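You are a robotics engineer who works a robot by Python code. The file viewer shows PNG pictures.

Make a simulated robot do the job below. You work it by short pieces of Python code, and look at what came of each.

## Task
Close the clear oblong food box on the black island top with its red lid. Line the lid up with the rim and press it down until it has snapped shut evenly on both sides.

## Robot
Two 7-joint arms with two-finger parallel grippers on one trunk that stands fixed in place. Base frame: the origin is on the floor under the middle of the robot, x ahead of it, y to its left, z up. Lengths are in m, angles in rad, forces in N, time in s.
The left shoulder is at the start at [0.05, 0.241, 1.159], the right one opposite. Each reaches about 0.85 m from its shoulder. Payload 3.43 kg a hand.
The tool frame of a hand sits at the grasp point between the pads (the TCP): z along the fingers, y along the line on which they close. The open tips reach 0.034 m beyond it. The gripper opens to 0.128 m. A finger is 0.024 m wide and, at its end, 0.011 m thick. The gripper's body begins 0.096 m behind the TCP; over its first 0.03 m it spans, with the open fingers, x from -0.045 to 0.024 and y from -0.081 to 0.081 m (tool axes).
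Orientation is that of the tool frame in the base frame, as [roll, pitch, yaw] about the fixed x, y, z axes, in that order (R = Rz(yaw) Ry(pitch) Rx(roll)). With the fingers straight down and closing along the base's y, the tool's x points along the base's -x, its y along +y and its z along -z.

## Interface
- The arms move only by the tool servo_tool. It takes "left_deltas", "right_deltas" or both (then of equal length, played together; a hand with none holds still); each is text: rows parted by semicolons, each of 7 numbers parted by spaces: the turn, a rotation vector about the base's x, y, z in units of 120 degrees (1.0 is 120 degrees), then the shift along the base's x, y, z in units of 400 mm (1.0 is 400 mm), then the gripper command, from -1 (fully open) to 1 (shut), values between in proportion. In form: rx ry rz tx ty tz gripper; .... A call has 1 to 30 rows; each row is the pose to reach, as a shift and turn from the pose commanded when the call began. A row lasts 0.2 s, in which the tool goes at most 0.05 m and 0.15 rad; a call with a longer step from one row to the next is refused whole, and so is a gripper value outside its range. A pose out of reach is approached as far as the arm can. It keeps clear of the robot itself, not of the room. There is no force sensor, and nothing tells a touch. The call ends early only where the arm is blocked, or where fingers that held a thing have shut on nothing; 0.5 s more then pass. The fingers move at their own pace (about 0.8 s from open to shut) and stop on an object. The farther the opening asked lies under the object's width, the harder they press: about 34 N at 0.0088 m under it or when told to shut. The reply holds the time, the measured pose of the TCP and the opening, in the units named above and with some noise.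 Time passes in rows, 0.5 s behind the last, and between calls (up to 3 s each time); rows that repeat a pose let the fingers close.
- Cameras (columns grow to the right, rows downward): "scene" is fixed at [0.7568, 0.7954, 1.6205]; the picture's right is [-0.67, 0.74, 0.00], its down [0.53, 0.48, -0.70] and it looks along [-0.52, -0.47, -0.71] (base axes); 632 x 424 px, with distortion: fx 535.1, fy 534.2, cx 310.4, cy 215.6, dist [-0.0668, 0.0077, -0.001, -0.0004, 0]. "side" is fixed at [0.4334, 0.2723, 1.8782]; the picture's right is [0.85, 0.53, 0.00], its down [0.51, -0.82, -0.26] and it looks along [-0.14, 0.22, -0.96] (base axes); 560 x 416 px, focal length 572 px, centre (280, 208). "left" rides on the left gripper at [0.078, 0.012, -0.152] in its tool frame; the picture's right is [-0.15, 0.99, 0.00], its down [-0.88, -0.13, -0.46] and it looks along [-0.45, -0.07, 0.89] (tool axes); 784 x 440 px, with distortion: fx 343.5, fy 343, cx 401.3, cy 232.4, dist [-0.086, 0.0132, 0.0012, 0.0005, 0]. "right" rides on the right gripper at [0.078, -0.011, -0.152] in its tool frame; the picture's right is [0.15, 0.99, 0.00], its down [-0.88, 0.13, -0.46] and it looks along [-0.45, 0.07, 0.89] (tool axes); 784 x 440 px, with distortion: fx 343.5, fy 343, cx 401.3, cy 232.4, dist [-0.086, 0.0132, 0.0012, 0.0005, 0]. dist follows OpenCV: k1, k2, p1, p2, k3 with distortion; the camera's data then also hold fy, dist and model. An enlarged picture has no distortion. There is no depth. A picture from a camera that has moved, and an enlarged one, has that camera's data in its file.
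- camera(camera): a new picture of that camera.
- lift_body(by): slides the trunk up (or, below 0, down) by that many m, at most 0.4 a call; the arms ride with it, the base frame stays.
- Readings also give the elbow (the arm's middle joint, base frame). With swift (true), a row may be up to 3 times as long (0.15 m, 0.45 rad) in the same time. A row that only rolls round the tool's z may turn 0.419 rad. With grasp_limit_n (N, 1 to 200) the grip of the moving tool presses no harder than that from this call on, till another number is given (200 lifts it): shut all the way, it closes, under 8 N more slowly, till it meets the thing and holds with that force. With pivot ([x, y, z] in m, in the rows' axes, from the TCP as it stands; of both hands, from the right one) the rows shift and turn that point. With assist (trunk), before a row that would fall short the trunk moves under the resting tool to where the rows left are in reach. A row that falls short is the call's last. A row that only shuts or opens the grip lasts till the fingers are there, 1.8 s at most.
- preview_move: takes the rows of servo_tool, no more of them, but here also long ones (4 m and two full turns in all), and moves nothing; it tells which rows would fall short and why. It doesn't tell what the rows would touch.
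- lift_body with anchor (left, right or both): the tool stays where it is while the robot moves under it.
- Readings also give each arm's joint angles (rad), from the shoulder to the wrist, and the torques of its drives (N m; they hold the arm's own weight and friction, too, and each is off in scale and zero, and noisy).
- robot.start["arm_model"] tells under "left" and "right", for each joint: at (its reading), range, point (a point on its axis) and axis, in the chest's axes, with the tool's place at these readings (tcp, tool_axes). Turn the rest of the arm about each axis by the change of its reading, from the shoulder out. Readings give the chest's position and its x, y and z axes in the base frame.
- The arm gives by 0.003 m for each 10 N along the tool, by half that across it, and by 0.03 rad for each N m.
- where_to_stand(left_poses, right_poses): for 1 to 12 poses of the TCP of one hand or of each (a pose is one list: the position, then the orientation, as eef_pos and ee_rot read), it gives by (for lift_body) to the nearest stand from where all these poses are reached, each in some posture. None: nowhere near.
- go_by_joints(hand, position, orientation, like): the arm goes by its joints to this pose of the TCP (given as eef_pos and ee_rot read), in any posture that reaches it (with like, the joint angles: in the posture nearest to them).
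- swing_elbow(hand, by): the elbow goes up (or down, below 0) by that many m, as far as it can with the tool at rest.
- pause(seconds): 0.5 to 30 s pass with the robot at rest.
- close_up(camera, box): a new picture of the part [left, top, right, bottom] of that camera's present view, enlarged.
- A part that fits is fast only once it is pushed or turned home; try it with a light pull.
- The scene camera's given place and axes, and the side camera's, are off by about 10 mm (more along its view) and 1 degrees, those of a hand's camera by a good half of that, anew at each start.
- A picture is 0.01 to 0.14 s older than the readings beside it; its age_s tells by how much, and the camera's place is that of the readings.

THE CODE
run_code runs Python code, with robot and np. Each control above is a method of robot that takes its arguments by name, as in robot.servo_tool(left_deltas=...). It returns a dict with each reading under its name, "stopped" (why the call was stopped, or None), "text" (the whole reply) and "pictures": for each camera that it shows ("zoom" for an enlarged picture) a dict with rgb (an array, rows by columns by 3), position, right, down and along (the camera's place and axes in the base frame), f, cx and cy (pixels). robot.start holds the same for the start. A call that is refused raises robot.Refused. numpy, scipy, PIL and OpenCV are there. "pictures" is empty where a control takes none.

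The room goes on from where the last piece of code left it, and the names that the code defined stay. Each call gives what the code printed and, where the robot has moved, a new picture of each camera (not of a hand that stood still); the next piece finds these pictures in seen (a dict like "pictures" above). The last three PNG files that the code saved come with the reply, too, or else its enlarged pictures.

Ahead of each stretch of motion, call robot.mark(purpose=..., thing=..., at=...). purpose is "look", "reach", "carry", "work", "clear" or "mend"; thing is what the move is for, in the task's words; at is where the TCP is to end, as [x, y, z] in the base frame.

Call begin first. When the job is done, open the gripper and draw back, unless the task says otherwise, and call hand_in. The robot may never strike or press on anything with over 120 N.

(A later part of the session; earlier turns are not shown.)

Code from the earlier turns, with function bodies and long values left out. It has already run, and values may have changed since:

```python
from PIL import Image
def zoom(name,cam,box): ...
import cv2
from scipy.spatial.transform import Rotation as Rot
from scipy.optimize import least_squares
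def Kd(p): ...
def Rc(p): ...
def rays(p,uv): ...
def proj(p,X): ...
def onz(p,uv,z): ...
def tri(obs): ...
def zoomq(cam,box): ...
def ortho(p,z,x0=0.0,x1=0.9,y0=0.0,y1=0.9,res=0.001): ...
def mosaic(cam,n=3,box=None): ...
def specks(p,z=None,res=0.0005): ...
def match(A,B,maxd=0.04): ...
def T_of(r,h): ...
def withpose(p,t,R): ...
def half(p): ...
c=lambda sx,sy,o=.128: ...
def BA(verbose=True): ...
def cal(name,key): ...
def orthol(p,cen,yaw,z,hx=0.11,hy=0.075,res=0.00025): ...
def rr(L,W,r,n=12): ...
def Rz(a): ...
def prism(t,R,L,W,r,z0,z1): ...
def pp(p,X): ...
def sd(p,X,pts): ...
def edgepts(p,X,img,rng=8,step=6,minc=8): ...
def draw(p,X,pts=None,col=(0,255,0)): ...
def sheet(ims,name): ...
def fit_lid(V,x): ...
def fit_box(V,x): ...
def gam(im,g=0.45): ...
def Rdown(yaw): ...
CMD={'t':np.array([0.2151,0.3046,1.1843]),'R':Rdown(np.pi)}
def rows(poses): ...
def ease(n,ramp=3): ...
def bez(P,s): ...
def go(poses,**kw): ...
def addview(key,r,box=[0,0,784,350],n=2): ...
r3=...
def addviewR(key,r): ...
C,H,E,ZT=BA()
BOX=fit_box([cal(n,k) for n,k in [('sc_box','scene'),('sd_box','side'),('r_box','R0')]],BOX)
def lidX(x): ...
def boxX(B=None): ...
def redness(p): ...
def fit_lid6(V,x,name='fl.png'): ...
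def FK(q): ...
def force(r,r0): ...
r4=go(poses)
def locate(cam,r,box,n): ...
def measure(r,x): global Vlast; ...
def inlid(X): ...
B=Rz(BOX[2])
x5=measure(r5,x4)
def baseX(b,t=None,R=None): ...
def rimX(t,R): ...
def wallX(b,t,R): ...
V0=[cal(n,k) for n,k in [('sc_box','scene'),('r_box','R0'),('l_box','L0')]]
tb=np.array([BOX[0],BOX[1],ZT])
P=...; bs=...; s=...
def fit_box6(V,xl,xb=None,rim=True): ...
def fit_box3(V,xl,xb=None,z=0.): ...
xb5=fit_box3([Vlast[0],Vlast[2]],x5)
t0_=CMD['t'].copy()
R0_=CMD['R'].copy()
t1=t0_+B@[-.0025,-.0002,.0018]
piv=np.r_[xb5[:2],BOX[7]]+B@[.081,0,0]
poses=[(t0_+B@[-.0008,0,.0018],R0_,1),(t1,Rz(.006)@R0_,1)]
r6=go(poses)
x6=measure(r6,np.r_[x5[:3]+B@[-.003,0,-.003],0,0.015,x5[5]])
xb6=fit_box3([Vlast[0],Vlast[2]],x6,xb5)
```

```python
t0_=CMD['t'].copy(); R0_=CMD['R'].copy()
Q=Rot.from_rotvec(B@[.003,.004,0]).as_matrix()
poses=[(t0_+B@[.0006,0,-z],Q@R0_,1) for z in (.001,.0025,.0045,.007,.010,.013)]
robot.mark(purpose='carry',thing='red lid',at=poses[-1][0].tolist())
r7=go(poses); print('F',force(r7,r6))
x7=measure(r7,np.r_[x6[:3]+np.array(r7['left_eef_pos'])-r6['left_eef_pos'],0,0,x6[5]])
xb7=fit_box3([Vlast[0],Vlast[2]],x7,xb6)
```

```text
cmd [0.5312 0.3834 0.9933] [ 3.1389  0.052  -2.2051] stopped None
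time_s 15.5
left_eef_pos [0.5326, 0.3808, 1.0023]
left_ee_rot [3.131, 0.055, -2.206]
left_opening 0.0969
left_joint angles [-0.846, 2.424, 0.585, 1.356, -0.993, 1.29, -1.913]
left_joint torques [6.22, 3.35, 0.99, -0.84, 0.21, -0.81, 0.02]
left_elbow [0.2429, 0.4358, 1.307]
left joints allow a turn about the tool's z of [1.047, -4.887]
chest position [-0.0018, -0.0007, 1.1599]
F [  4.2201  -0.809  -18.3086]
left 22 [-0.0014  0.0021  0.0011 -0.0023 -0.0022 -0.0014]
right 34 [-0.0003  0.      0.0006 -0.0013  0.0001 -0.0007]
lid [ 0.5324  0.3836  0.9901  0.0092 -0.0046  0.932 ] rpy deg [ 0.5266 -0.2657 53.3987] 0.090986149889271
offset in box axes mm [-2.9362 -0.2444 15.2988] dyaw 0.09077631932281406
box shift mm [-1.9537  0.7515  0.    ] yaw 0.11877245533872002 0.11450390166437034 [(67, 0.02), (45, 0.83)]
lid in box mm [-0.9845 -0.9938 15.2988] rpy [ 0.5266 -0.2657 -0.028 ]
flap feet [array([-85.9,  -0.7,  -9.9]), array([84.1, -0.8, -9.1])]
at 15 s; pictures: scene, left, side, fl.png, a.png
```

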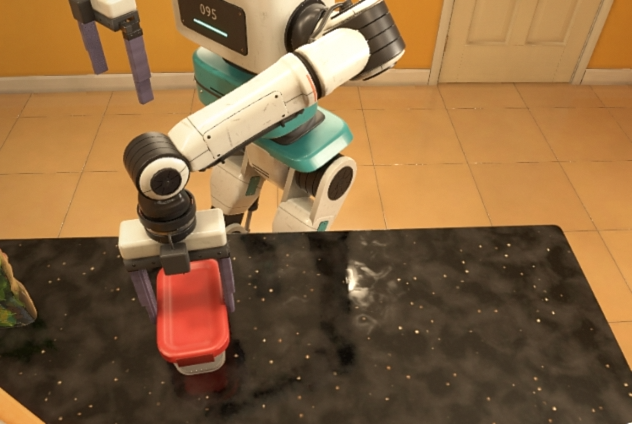

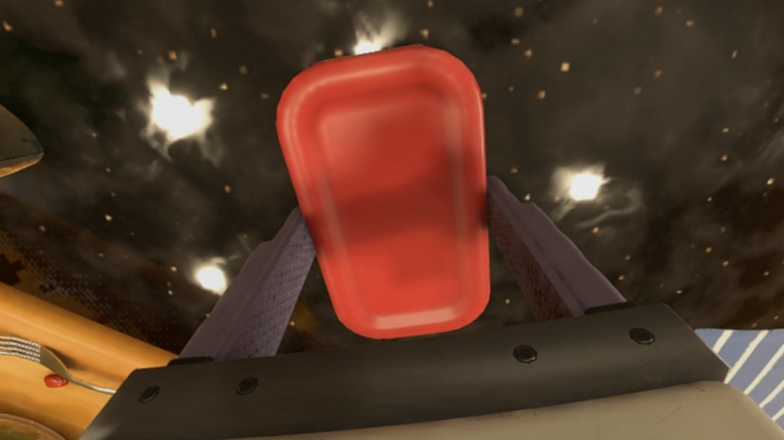

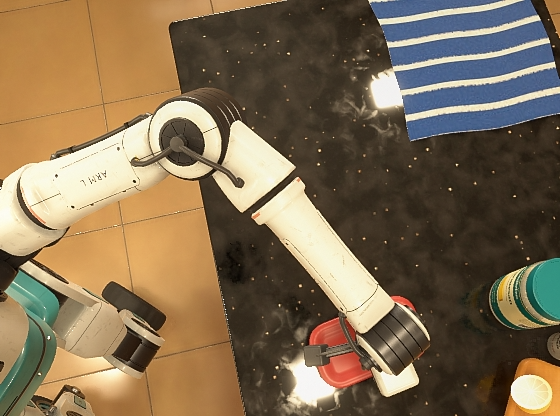

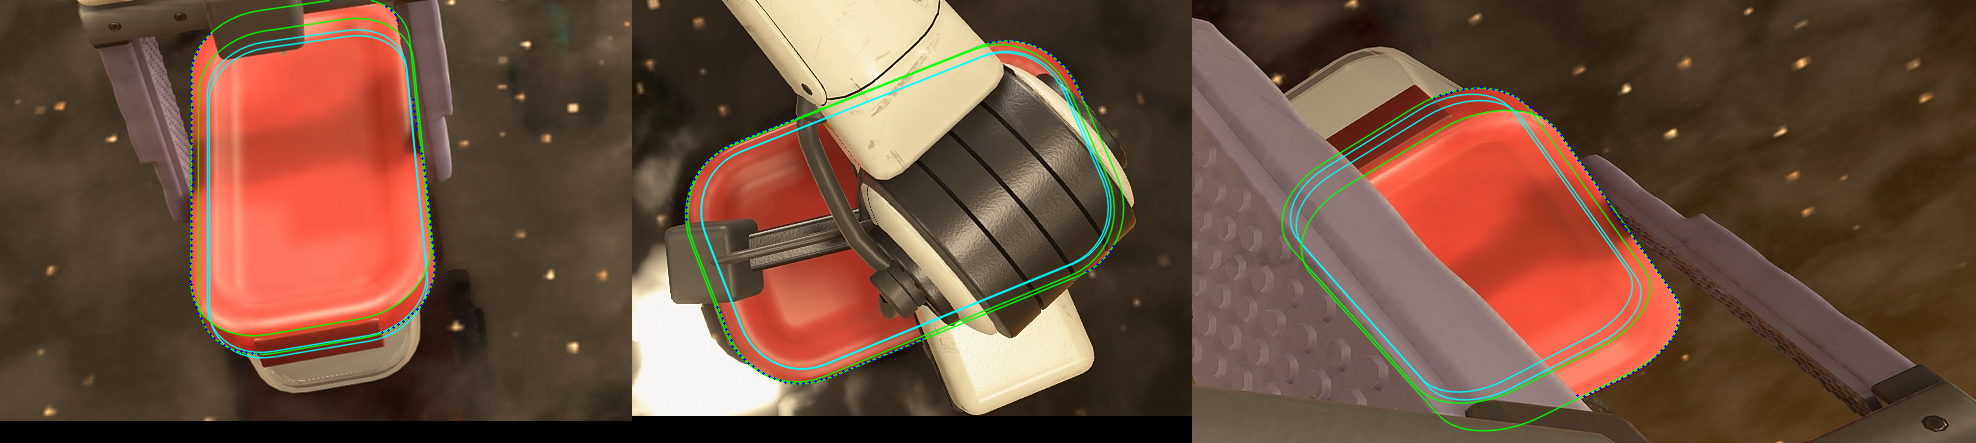

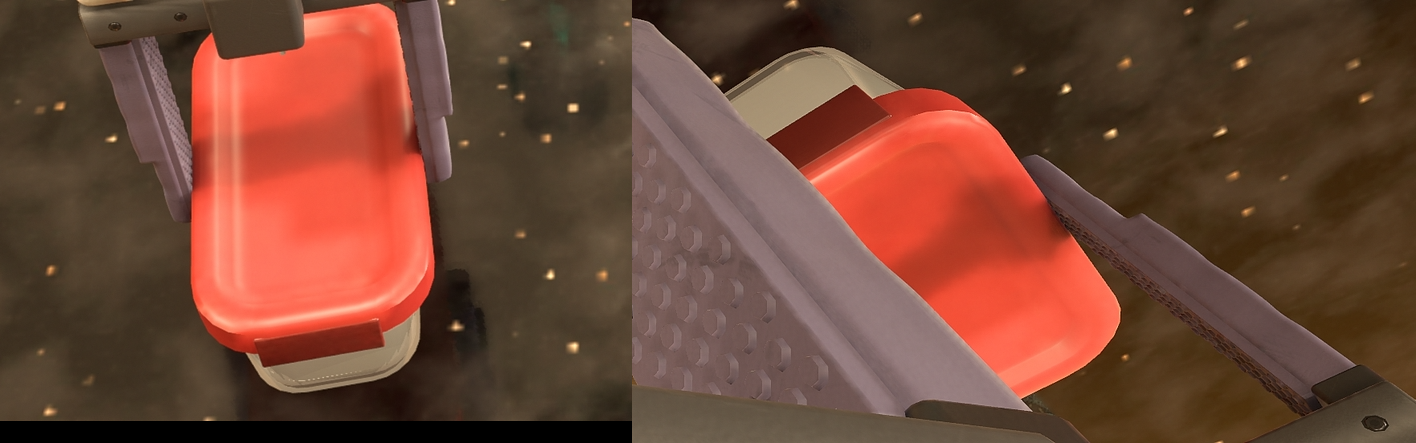

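```python
def wrench(r,r0):
    e,J=FK(r['left_joint angles']); dt=np.array(r['left_joint torques'])-r0['left_joint torques']
    W=1/np.array([.5,.5,.3,.3,.08,.08,.05])
    w=-np.linalg.lstsq(J.T*W[:,None],dt*W,rcond=None)[0]
    return 'on hand, box axes F',B.T@w[:3],'M',B.T@w[3:]
print(wrench(r7,r6)); print(wrench(r4,r6))
cen=BOX[:2]
a0=orthol(cal('sc_box','scene'),cen,BOX[2],ZT+.004,.11,.06,.0002); a1=orthol(Vlast[0],cen,BOX[2],ZT+.004,.11,.06,.0002)
b0=orthol(cal('r_box','R0'),cen,BOX[2],ZT+.004,.11,.06,.0002); b1=orthol(Vlast[2],cen,BOX[2],ZT+.004,.11,.06,.0002)
ov=lambda u,v:np.stack([u[...,1],v[...,1],v[...,1]],2)
im=np.hstack([ov(b0,b1)[:,:450],ov(a0,a1)[:,650:]])
Image.fromarray(cv2.resize(gam(im,.7),None,fx=2,fy=2,interpolation=cv2.INTER_CUBIC)).save('ov.png')
Image.open('fb0.png').convert('RGB').resize((2000,403)).save('fb2.png')
```

```text
('on hand, box axes F', array([-2.9565,  4.7752, 16.6822]), 'M', array([-0.4162, -0.5192, -0.0411]))
('on hand, box axes F', array([ 3.5674, -3.3989,  6.6092]), 'M', array([ 0.7312,  0.514 , -0.0398]))
at 15 s; pictures: ov.png, fb2.png
```

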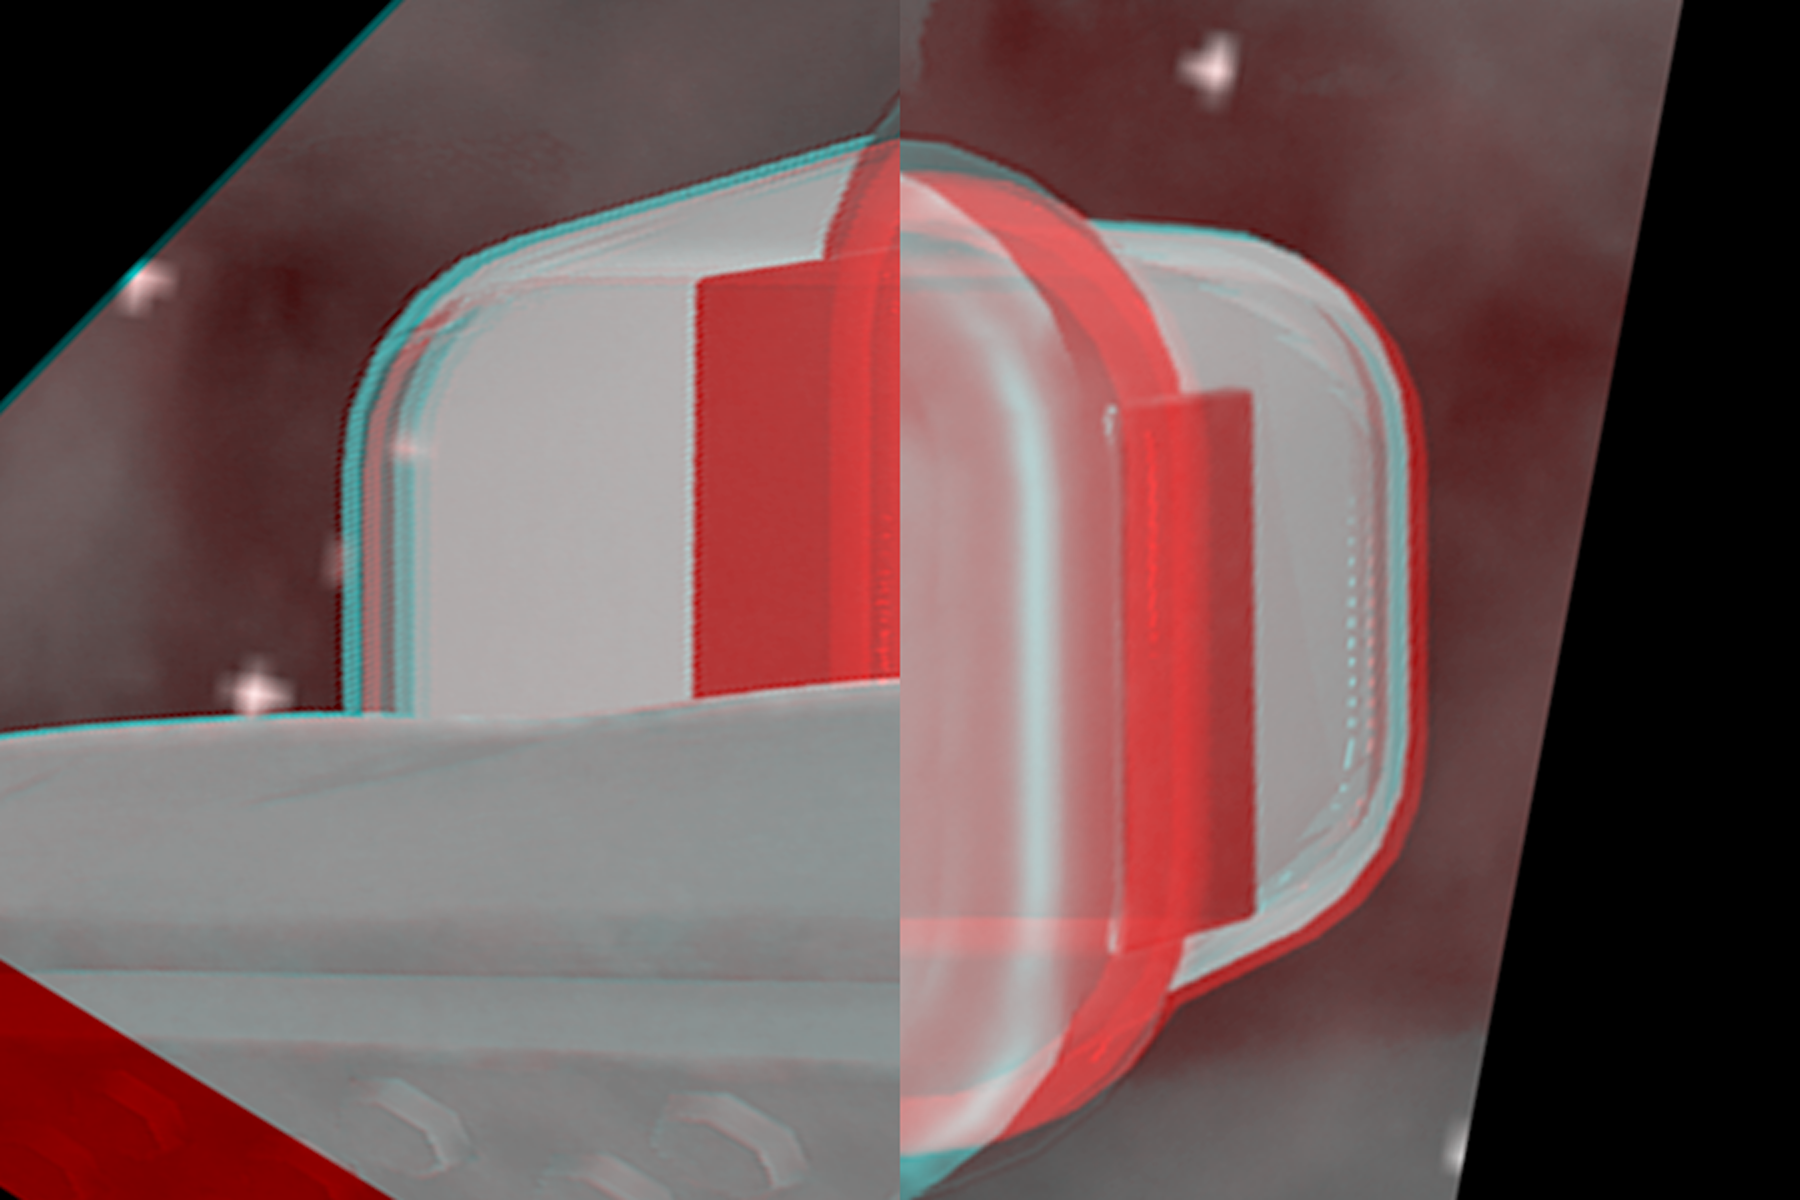

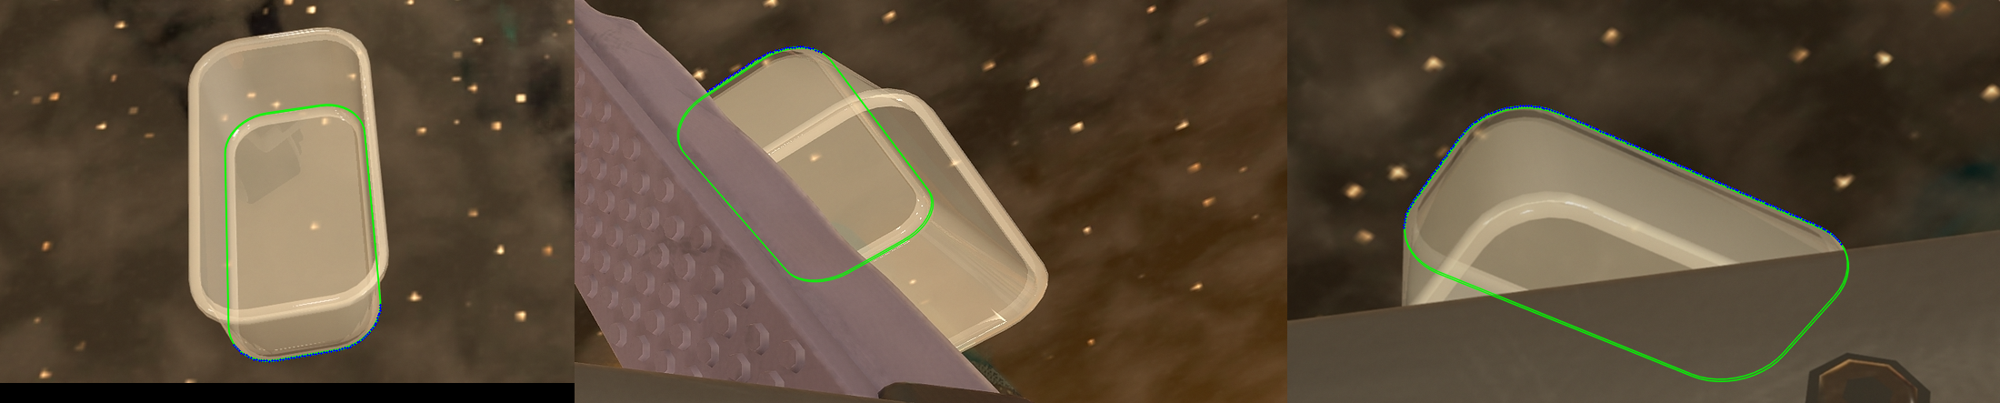

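```python
t0_=CMD['t'].copy(); R0_=CMD['R'].copy(); bc_=np.r_[xb7[:2],BOX[7]]
lev=np.r_[t0_[:2],1.0046]+B@[.0005,0,0]
def rot(t,R,piv,ang):
    Q=Rot.from_rotvec(B[:,0]*ang).as_matrix(); return piv+Q@(t-piv),Q@R
pP=bc_+B@[0,.046,0]; pM=bc_+B@[0,-.046,0]
poses=[]
t,R=rot(lev,R0_,pP,.012); poses.append((t+[0,0,-.002],R,1))
t,R=rot(lev,R0_,pP,.026); poses.append((t,R,1))
t,R=rot(lev,R0_,pP,.038); poses.append((t+B@[0,.0005,0],R,1))
t=t+B@[0,.0018,0]; poses.append((t,R,1))
for a in (.35,.7,1): 
    t2,R2=rot(t,R,pM,-.038*a); poses.append((t2,R2,1))
for z in (.002,.0045,.007): poses.append((t2+B@[0,-.0004,-z],R2,1))
for p in poses: print(p[0])
robot.mark(purpose='mend',thing='red lid',at=poses[-1][0].tolist())
r8=go(poses); print('F',force(r8,r6))
x8=measure(r8,np.r_[x6[:3]+np.array(r8['left_eef_pos'])-r6['left_eef_pos'],0,0,x6[5]])
xb8=fit_box3([Vlast[0],Vlast[2]],x8,xb7)
```

```text
[0.5318 0.3836 1.002 ]
[0.5321 0.3834 1.0034]
[0.532  0.3835 1.0028]
[0.5309 0.3842 1.0028]
[0.5307 0.3845 1.0022]
[0.5304 0.3847 1.0016]
[0.5301 0.3849 1.001 ]
[0.5304 0.3846 0.999 ]
[0.5304 0.3846 0.9965]
[0.5304 0.3846 0.994 ]
cmd [0.5304 0.3846 0.994 ] [ 3.1389  0.052  -2.2051] stopped None
time_s 17.6
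left_eef_pos [0.5314, 0.3848, 0.9958]
left_ee_rot [3.138, 0.054, -2.206]
left_opening 0.0969
left_joint angles [-0.848, 2.414, 0.576, 1.37, -1.0, 1.269, -1.909]
left_joint torques [13.91, 4.09, 3.26, -2.44, 0.06, -0.03, -0.04]
left_elbow [0.2377, 0.4407, 1.3064]
left joints allow a turn about the tool's z of [1.047, -4.887]
chest position [0.0004, -0.001, 1.1594]
F [-1.2852  0.3218 -1.3144]
left 22 [-0.      0.0004 -0.0002  0.0003  0.0001 -0.0013]
right 33 [-0.0001  0.0001  0.0002 -0.0005 -0.0002  0.0014]
lid [ 0.5323  0.3863  0.9823  0.0064 -0.0041  0.9315] rpy deg [ 0.3671 -0.2362 53.371 ] 0.08772858536579979
offset in box axes mm [-0.8262  1.5143  7.5216] dyaw 0.06305149680801565
box shift mm [-0.8858  2.0136  0.    ] yaw 0.1073004765891516 0.11294878380073442 [(63, -0.0), (47, 0.85)]
lid in box mm [ 0.0587 -0.4995  7.5216] rpy [ 0.3671 -0.2362 -0.0442]
flap feet [array([-84.8,  -0.3, -17.6]), array([ 85.2,  -0.4, -16.9])]
at 18 s; pictures: scene, left, side, fl.png, a.png
```

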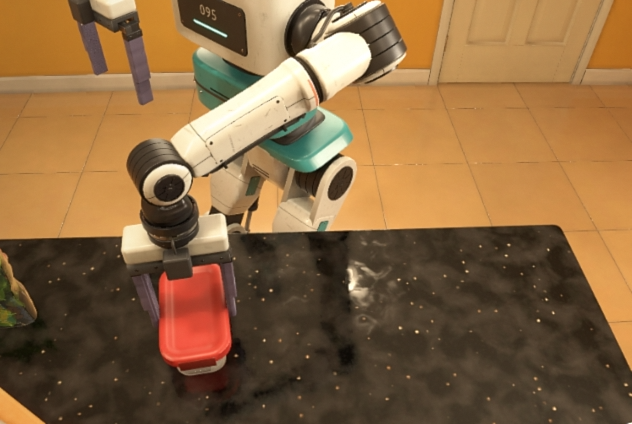

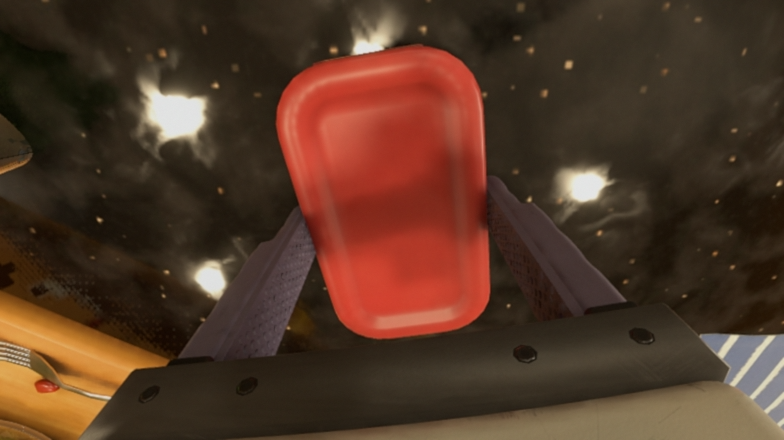

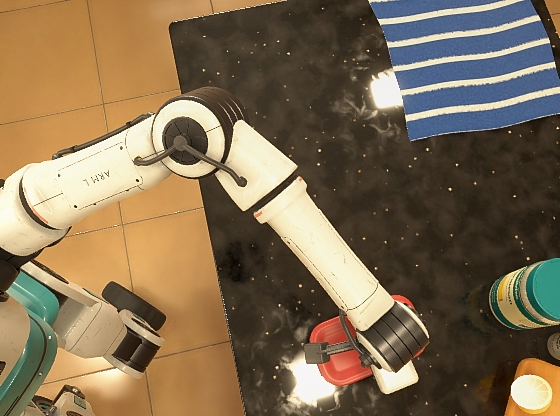

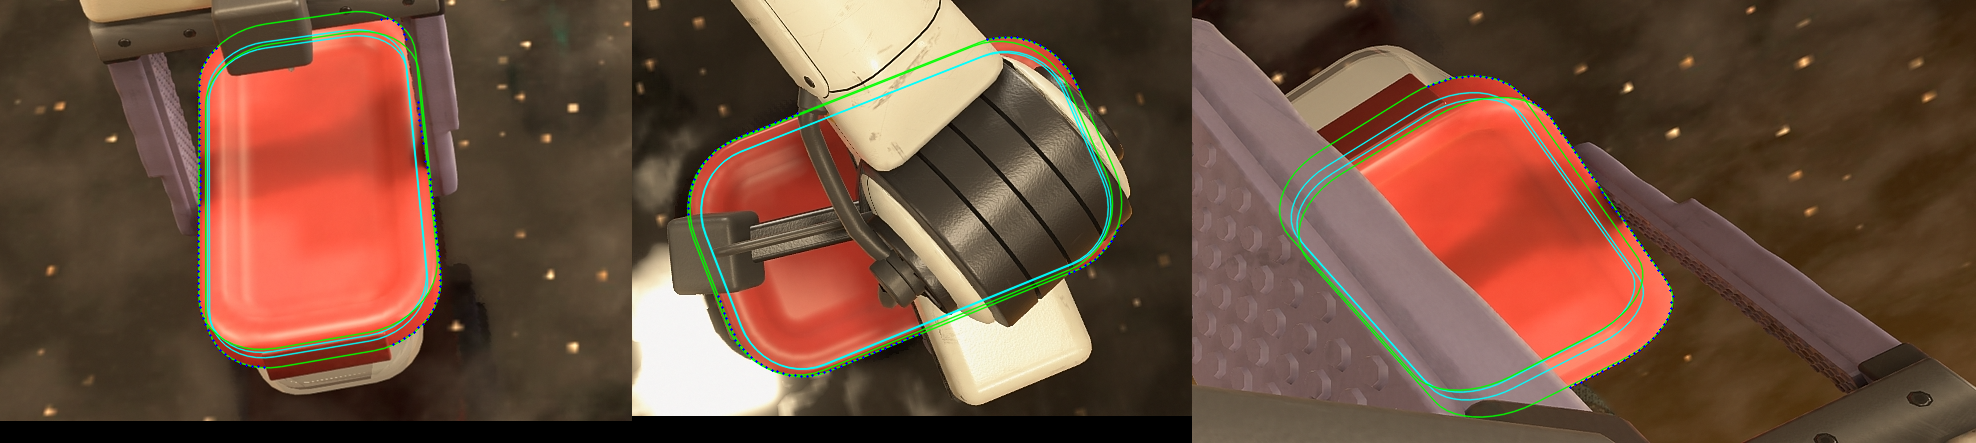

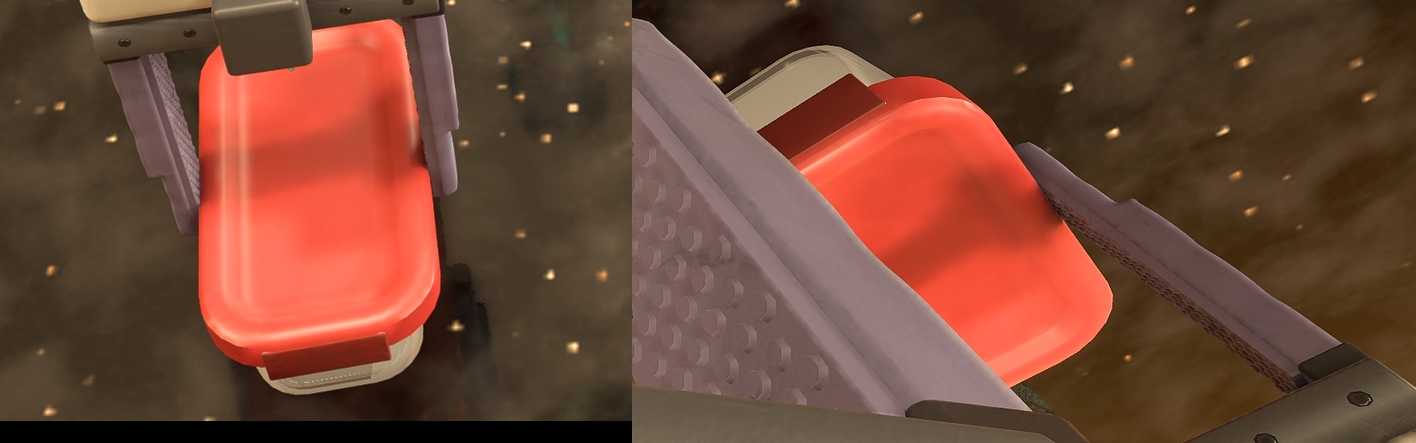

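```python
t0_=CMD['t'].copy(); R0_=CMD['R'].copy()
Q=Rot.from_rotvec(B@[-.004,.003,0]).as_matrix()
poses=[(t0_+[0,0,-z],Q@R0_,1) for z in (.002,.005,.009,.013,.017,.020)]
robot.mark(purpose='work',thing='red lid',at=poses[-1][0].tolist())
r9=go(poses); print('F',force(r9,r6))
x9=measure(r9,np.r_[x8[:3]+np.array(r9['left_eef_pos'])-r8['left_eef_pos'],0,0,x8[5]])
xb9=fit_box3([Vlast[0],Vlast[2]],x9,xb8)
```

```text
cmd [0.5304 0.3846 0.974 ] [-3.1403  0.049  -2.2049] stopped None
time_s 19.0
left_eef_pos [0.5309, 0.3837, 0.9936]
left_ee_rot [-3.133, 0.067, -2.206]
left_opening 0.0974
left_joint angles [-0.853, 2.41, 0.572, 1.379, -1.011, 1.244, -1.904]
left_joint torques [-1.73, 2.44, -0.86, 2.27, 1.56, -1.94, 0.11]
left_elbow [0.2378, 0.4412, 1.302]
left joints allow a turn about the tool's z of [1.222, -4.887]
chest position [-0.0035, -0.0016, 1.1593]
F [  8.3142  -5.0548 -36.0912]
left 23 [ 0.0002  0.0015 -0.0003 -0.0012  0.0007 -0.0008]
right 35 [ 0.0004  0.0011  0.     -0.0008  0.003  -0.0018]
lid [ 0.5322  0.3861  0.9807 -0.0019 -0.0016  0.9316] rpy deg [-0.1078 -0.0922 53.3769] 0.10463420850801633
offset in box axes mm [-0.9924  1.4574  5.8956] dyaw 0.06893114749394127
box shift mm [-0.9097  1.5758  0.    ] yaw -0.03569355484925535 0.11287360705164352 [(63, -0.0), (45, 0.99)]
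lid in box mm [-0.0826 -0.1185  5.8956] rpy [-0.1078 -0.0922  0.1046]
flap feet [array([-85. ,  -0.3, -19. ]), array([ 85. ,  -0. , -18.8])]
at 19 s; pictures: scene, right, side, fl.png, a.png
```

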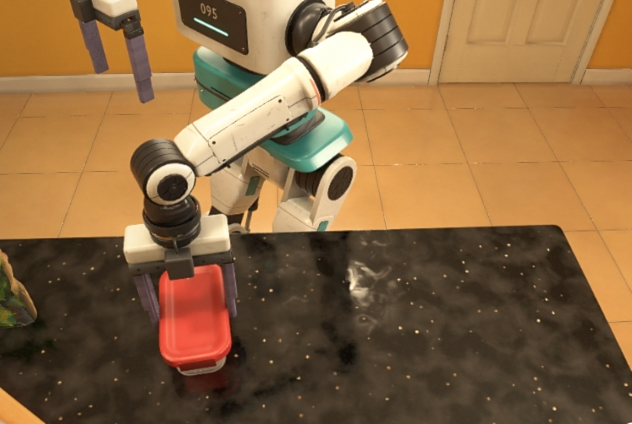

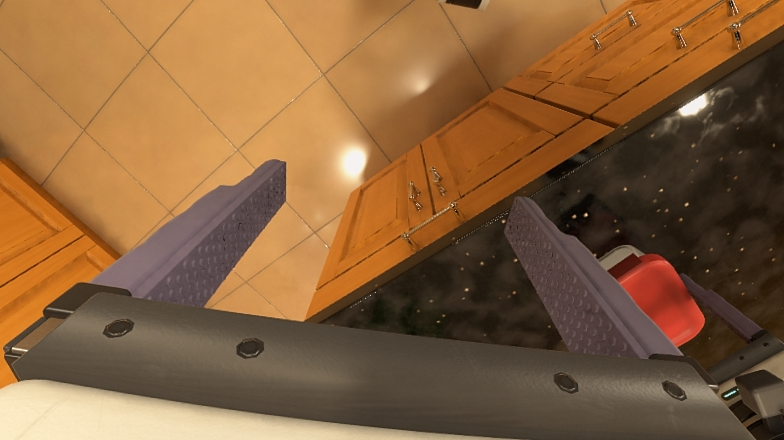

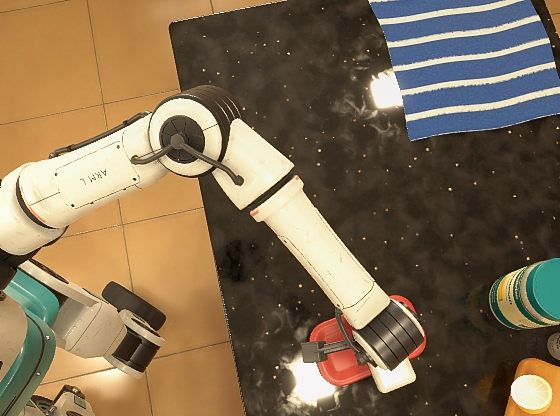

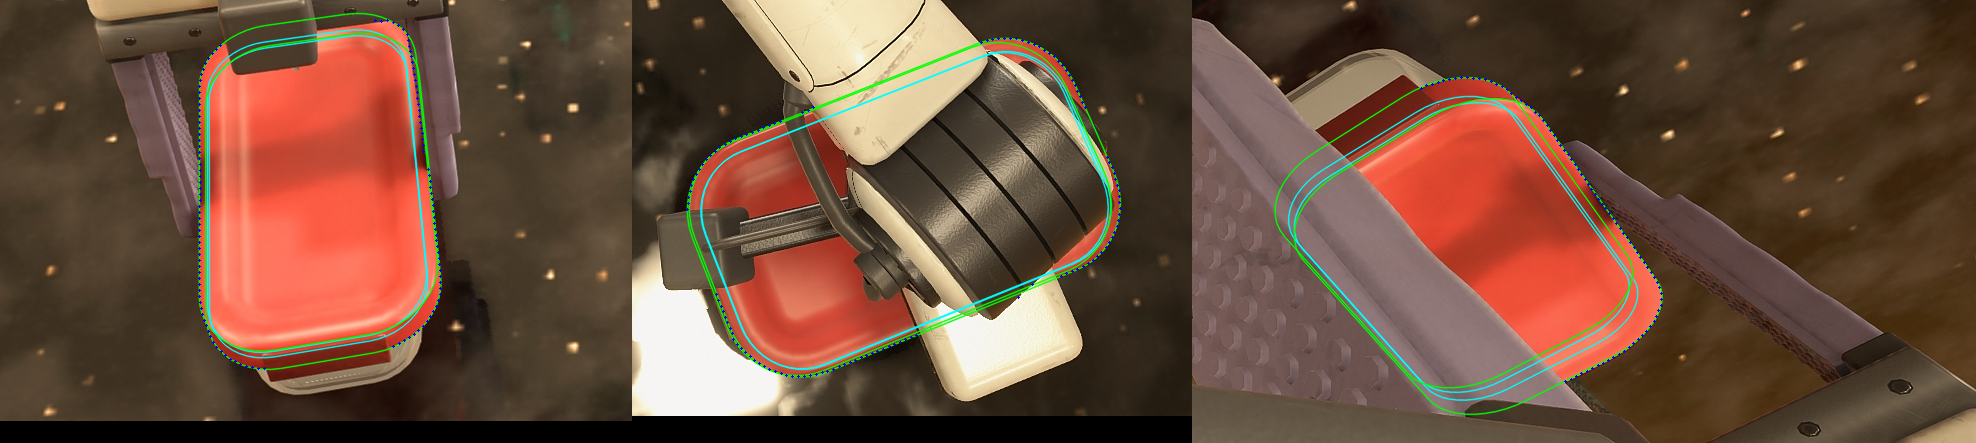

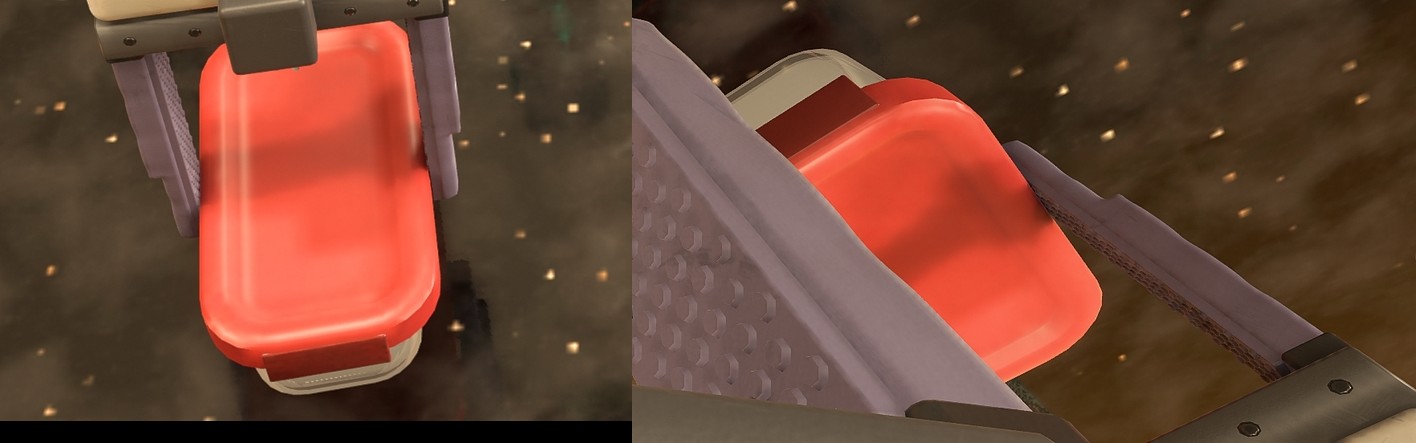

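```python
print(r9['chest axes'],r8['chest axes'])
t0_=CMD['t'].copy(); R0_=CMD['R'].copy()
poses=[(t0_+[0,0,-z],R0_,1) for z in (.003,.006,.009)]
robot.mark(purpose='work',thing='red lid',at=poses[-1][0].tolist())
r10=go(poses); print('F',force(r10,r6)); print(r10['text'][:300])
x10=measure(r10,np.r_[x9[:3],0,0,x9[5]])
xb10=fit_box3([Vlast[0],Vlast[2]],x10,xb9)
```

```text
[[1.0, 0.0, 0.0038], [0.0, 1.0, 0.0017], [-0.0038, -0.0017, 1.0]] [[1.0, 0.0, 0.0001], [0.0, 1.0, 0.0001], [-0.0001, -0.0001, 1.0]]
cmd [0.5304 0.3846 0.965 ] [-3.1403  0.049  -2.2049] stopped None
time_s 20.0
left_eef_pos [0.5311, 0.3836, 0.9848]
left_ee_rot [-3.135, 0.066, -2.208]
left_opening 0.0973
left_joint angles [-0.869, 2.41, 0.569, 1.384, -1.014, 1.225, -1.899]
left_joint torques [-0.47, 2.36, -0.28, 1.52, 1.26, -2.15, 0.08]
left_elbow [0.2425, 0.441, 1.3009]
left joints allow a turn about the tool's z of [1.222, -4.887]
chest position [-0.003, -0.0015, 1.1591]
F [  8.965   -4.2677 -33.9143]
time_s: 20.0
left_eef_pos: [0.5311, 0.3836, 0.9848]
left_ee_rot: [-3.135, 0.066, -2.208]
left_opening: 0.0973
left_joint angles: [-0.869, 2.41, 0.569, 1.384, -1.014, 1.225, -1.899]
left_joint torques: [-0.47, 2.36, -0.28, 1.52, 1.26, -2.15, 0.08]
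left_elbow: [0.2425, 0.441, 1.3009]
right_eef_pos: [0
left 22 [ 0.0004  0.0005 -0.001  -0.002   0.0016  0.0003]
right 35 [ 0.0006  0.0009  0.     -0.0007  0.0035  0.    ]
lid [ 0.5326  0.3855  0.9808 -0.001   0.0002  0.9327] rpy deg [-0.0582  0.0089 53.4398] 0.10787828520928891
offset in box axes mm [-1.2674  0.8392  5.948 ] dyaw 0.1318890888394818
box shift mm [-1.2026  0.9783  0.    ] yaw 0.014020114778653154 0.12685591740118093 [(63, 0.02), (45, 0.96)]
lid in box mm [-0.0648 -0.1391  5.948 ] rpy [-0.0582  0.0089  0.1179]
flap feet [array([-85.1,  -0.3, -18.8]), array([ 84.9,   0. , -18.9])]
at 20 s; pictures: scene, left, side, fl.png, a.png
```

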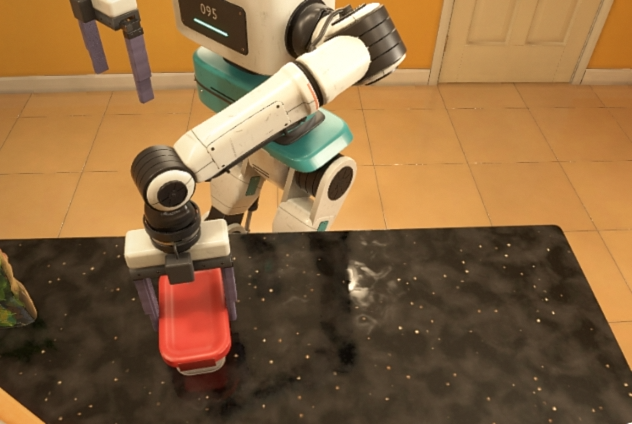

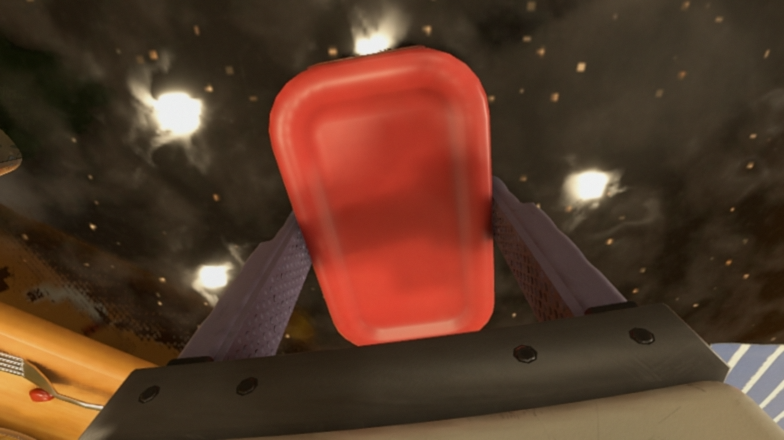

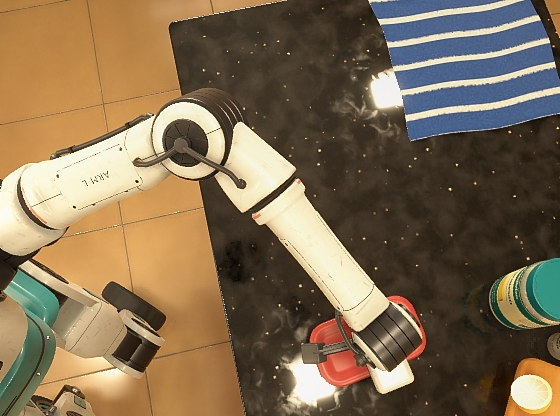

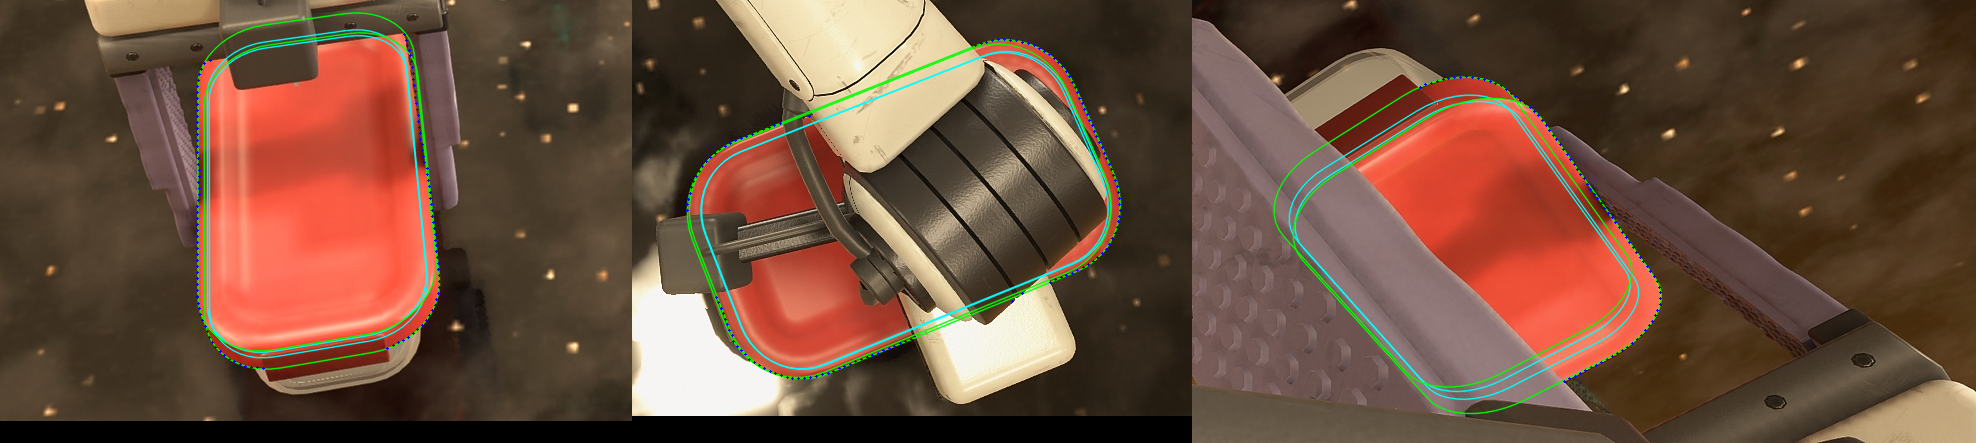

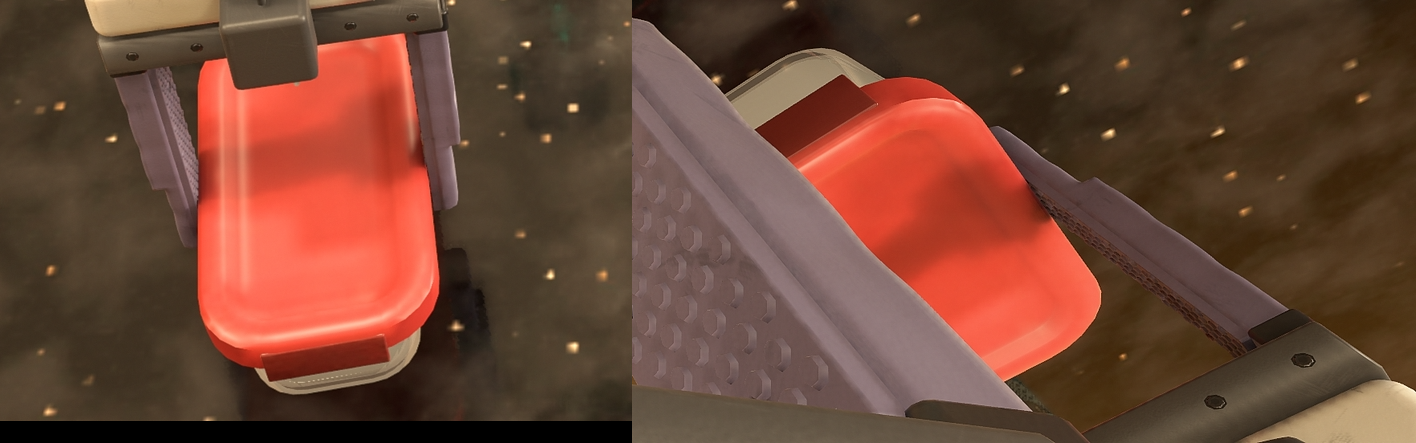

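```python
t0_=CMD['t'].copy(); R0_=CMD['R'].copy()
Ra=Rot.from_euler('xyz',[-3.140,0.062,-2.207]).as_matrix()
dq=Rot.from_matrix(Ra@R0_.T).as_rotvec()
poses=[(np.r_[t0_[:2]+a*np.array([.0005,-.0008]),z],Rot.from_rotvec(dq*a).as_matrix()@R0_,1) for z,a in ((.971,.3),(.978,.7),(.983,1),(.987,1),(.9905,1))]
robot.mark(purpose='work',thing='red lid',at=poses[-1][0].tolist())
r11=go(poses); print('F',force(r11,r6))
x11=measure(r11,np.r_[x10[:3]+np.array(r11['left_eef_pos'])-r10['left_eef_pos'],0,0,x9[5]])
for z in (0,x11[2]-x10[2]): fit_box3([Vlast[0],Vlast[2]],x11,xb10,z)
```

```text
cmd [0.5309 0.3838 0.9905] [-3.14   0.062 -2.207] stopped None
time_s 21.4
left_eef_pos [0.5311, 0.3829, 0.99]
left_ee_rot [3.14, 0.065, -2.212]
left_opening 0.0967
left_joint angles [-0.845, 2.416, 0.564, 1.393, -1.011, 1.244, -1.895]
left_joint torques [15.55, 4.33, 3.6, -3.05, 0.02, 0.07, -0.05]
left_elbow [0.2405, 0.4379, 1.3041]
left joints allow a turn about the tool's z of [1.222, -4.887]
chest position [-0.0002, -0.0002, 1.16]
F [-1.9048  0.9186  2.1817]
left 22 [-0.      0.001   0.0002 -0.001   0.0002  0.0034]
right 34 [ 0.0003  0.0006  0.0006 -0.0014  0.0019 -0.0016]
lid [ 0.5322  0.3856  0.9874  0.0087 -0.0005  0.9327] rpy deg [ 0.4957 -0.0263 53.4396] 0.11788586989694072
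offset in box axes mm [-1.4333  1.2152 12.5418] dyaw 0.13168376408205426
box shift mm [-4.8665  0.8464  0.    ] yaw 0.6390609010257123 0.06767884729473486 [(63, 0.01), (7, -0.48), (1, 3.11)]
lid in box mm [ 3.437   0.3304 12.5418] rpy [ 0.4957 -0.0263 -0.5074]
flap feet [array([-81.5,   1.3, -12.3]), array([ 88.4,  -0.2, -12.2])]
box shift mm [-1.3026  1.7329  6.5938] yaw 0.07265388245540107 0.12488122200145313 [(64, 0.01), (48, 0.69)]
lid in box mm [-0.1314 -0.5176  5.948 ] rpy [ 0.4957 -0.0263  0.059 ]
flap feet [array([-85.1,  -0.4, -18.9]), array([ 84.9,  -0.2, -18.8])]
at 21 s; pictures: scene, left, side, fl.png, a.png
```

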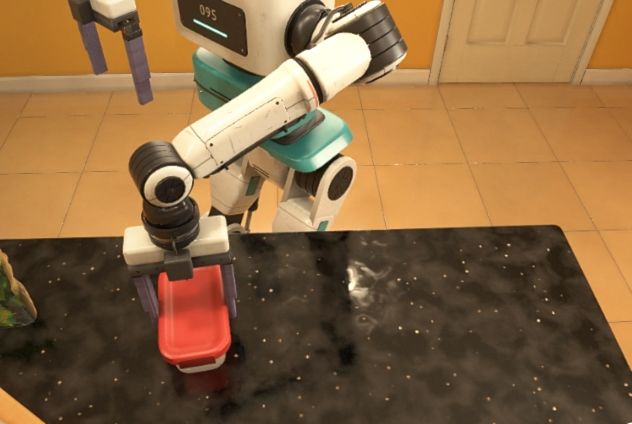

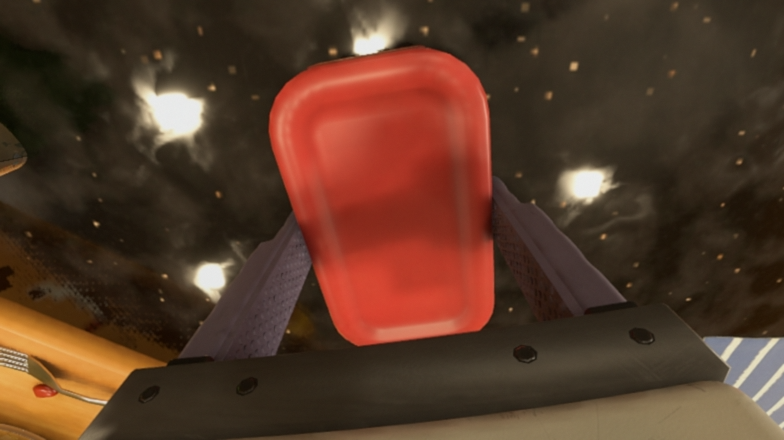

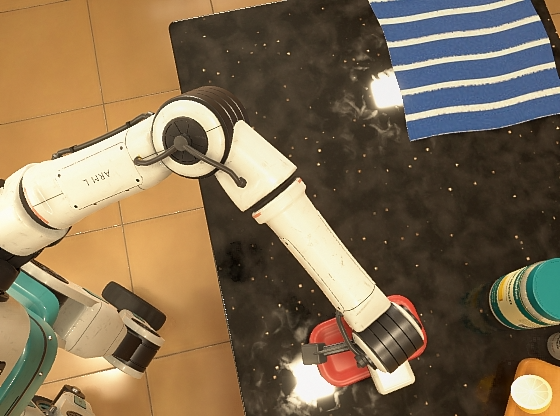

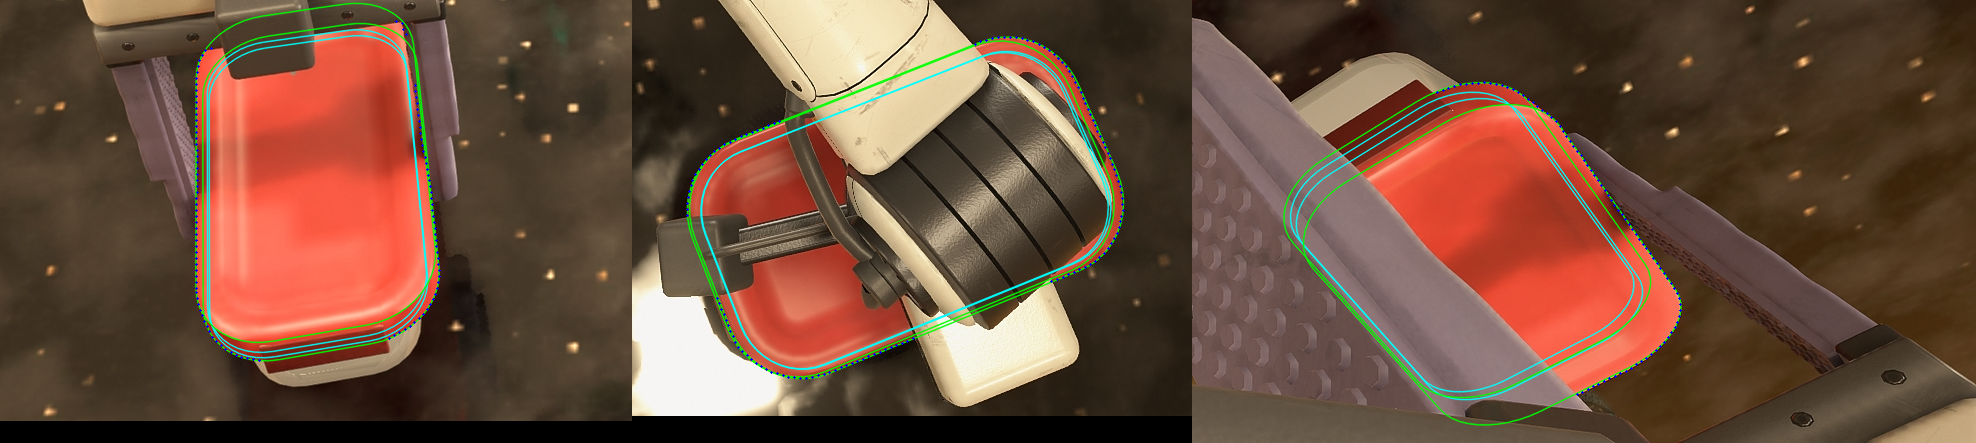

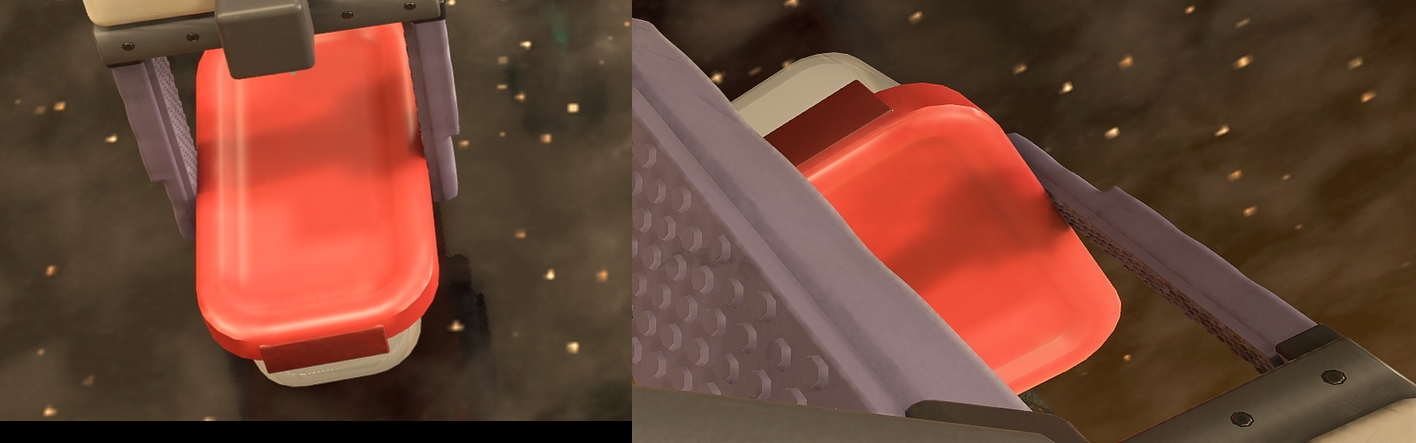

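```python
t0_=CMD['t'].copy(); R0_=CMD['R'].copy()
Q=Rot.from_rotvec(B@[-.005,0,0]).as_matrix()
poses=[(np.r_[t0_[:2],z],Q@R0_,1) for z in (.987,.984,.9822)]
robot.mark(purpose='carry',thing='clear oblong food box',at=poses[-1][0].tolist())
r12=go(poses)
t0_=CMD['t'].copy(); R0_=CMD['R'].copy(); te=np.array([.44,.36,1.15])
s=ease(8,2.5); path=bez([t0_,t0_+[0,0,.09],t0_+[-.01,0,.14],te],s)
poses=[(t0_,R0_,-1)]+[(p,R0_,-1) for p in path]
pv=robot.preview_move(left_deltas=rows(poses))['text']; print(pv)
if 'every row' in pv and not r12['stopped']:
    robot.mark(purpose='clear',thing='red lid',at=te.tolist())
    r13=go(poses)
    x13=measure(r13,x10); xb13=fit_box3([Vlast[0],Vlast[2]],x13,xb10)
```

```text
cmd [0.5309 0.3838 0.9822] [-3.135   0.062  -2.2067] stopped None
time_s 22.1
left_eef_pos [0.5319, 0.3843, 0.9829]
left_ee_rot [-3.133, 0.065, -2.208]
left_opening 0.0967
left_joint angles [-0.853, 2.407, 0.562, 1.4, -1.014, 1.223, -1.895]
left_joint torques [14.07, 3.44, 2.62, -2.46, -0.25, 0.05, -0.03]
left_elbow [0.2412, 0.439, 1.3039]
left joints allow a turn about the tool's z of [1.222, -4.887]
chest position [-0.0006, -0.0005, 1.1601]
every row is in reach
cmd [0.44 0.36 1.15] [-3.135   0.062  -2.2067] stopped None
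time_s 24.7
left_eef_pos [0.4408, 0.3613, 1.1466]
left_ee_rot [-3.131, 0.067, -2.208]
left_opening 0.1279
left_joint angles [-0.433, 2.297, 0.67, 1.597, -0.983, 1.625, -1.765]
left_joint torques [10.22, 6.73, 3.66, -3.19, 0.02, 0.03, -0.07]
left_elbow [0.1563, 0.4671, 1.349]
left joints allow a turn about the tool's z of [1.222, -4.887]
chest position [-0.0004, -0.0003, 1.1597]
left 61 [ 0.0006  0.0001  0.0008 -0.0001  0.0006 -0.0005]
right 37 [ 0.0003  0.0004  0.0007 -0.0011  0.0024  0.0001]
lid [ 0.5326  0.3863  0.9809 -0.0039 -0.0019  0.9324] rpy deg [-0.2236 -0.1089 53.4248] 0.10826322003852439
offset in box axes mm [-0.5806  1.2537  6.0777] dyaw 0.11684983868771051
box shift mm [-0.5294  1.2307  0.    ] yaw 0.026747052051957147 0.12424708911293358 [(64, 0.01), (46, 0.83)]
lid in box mm [-0.0511  0.023   6.0777] rpy [-0.2236 -0.1089  0.0901]
flap feet [array([-85. ,  -0.2, -18.9]), array([ 85. ,   0.1, -18.6])]
at 25 s; pictures: scene, left, side, fl.png, a.png
```

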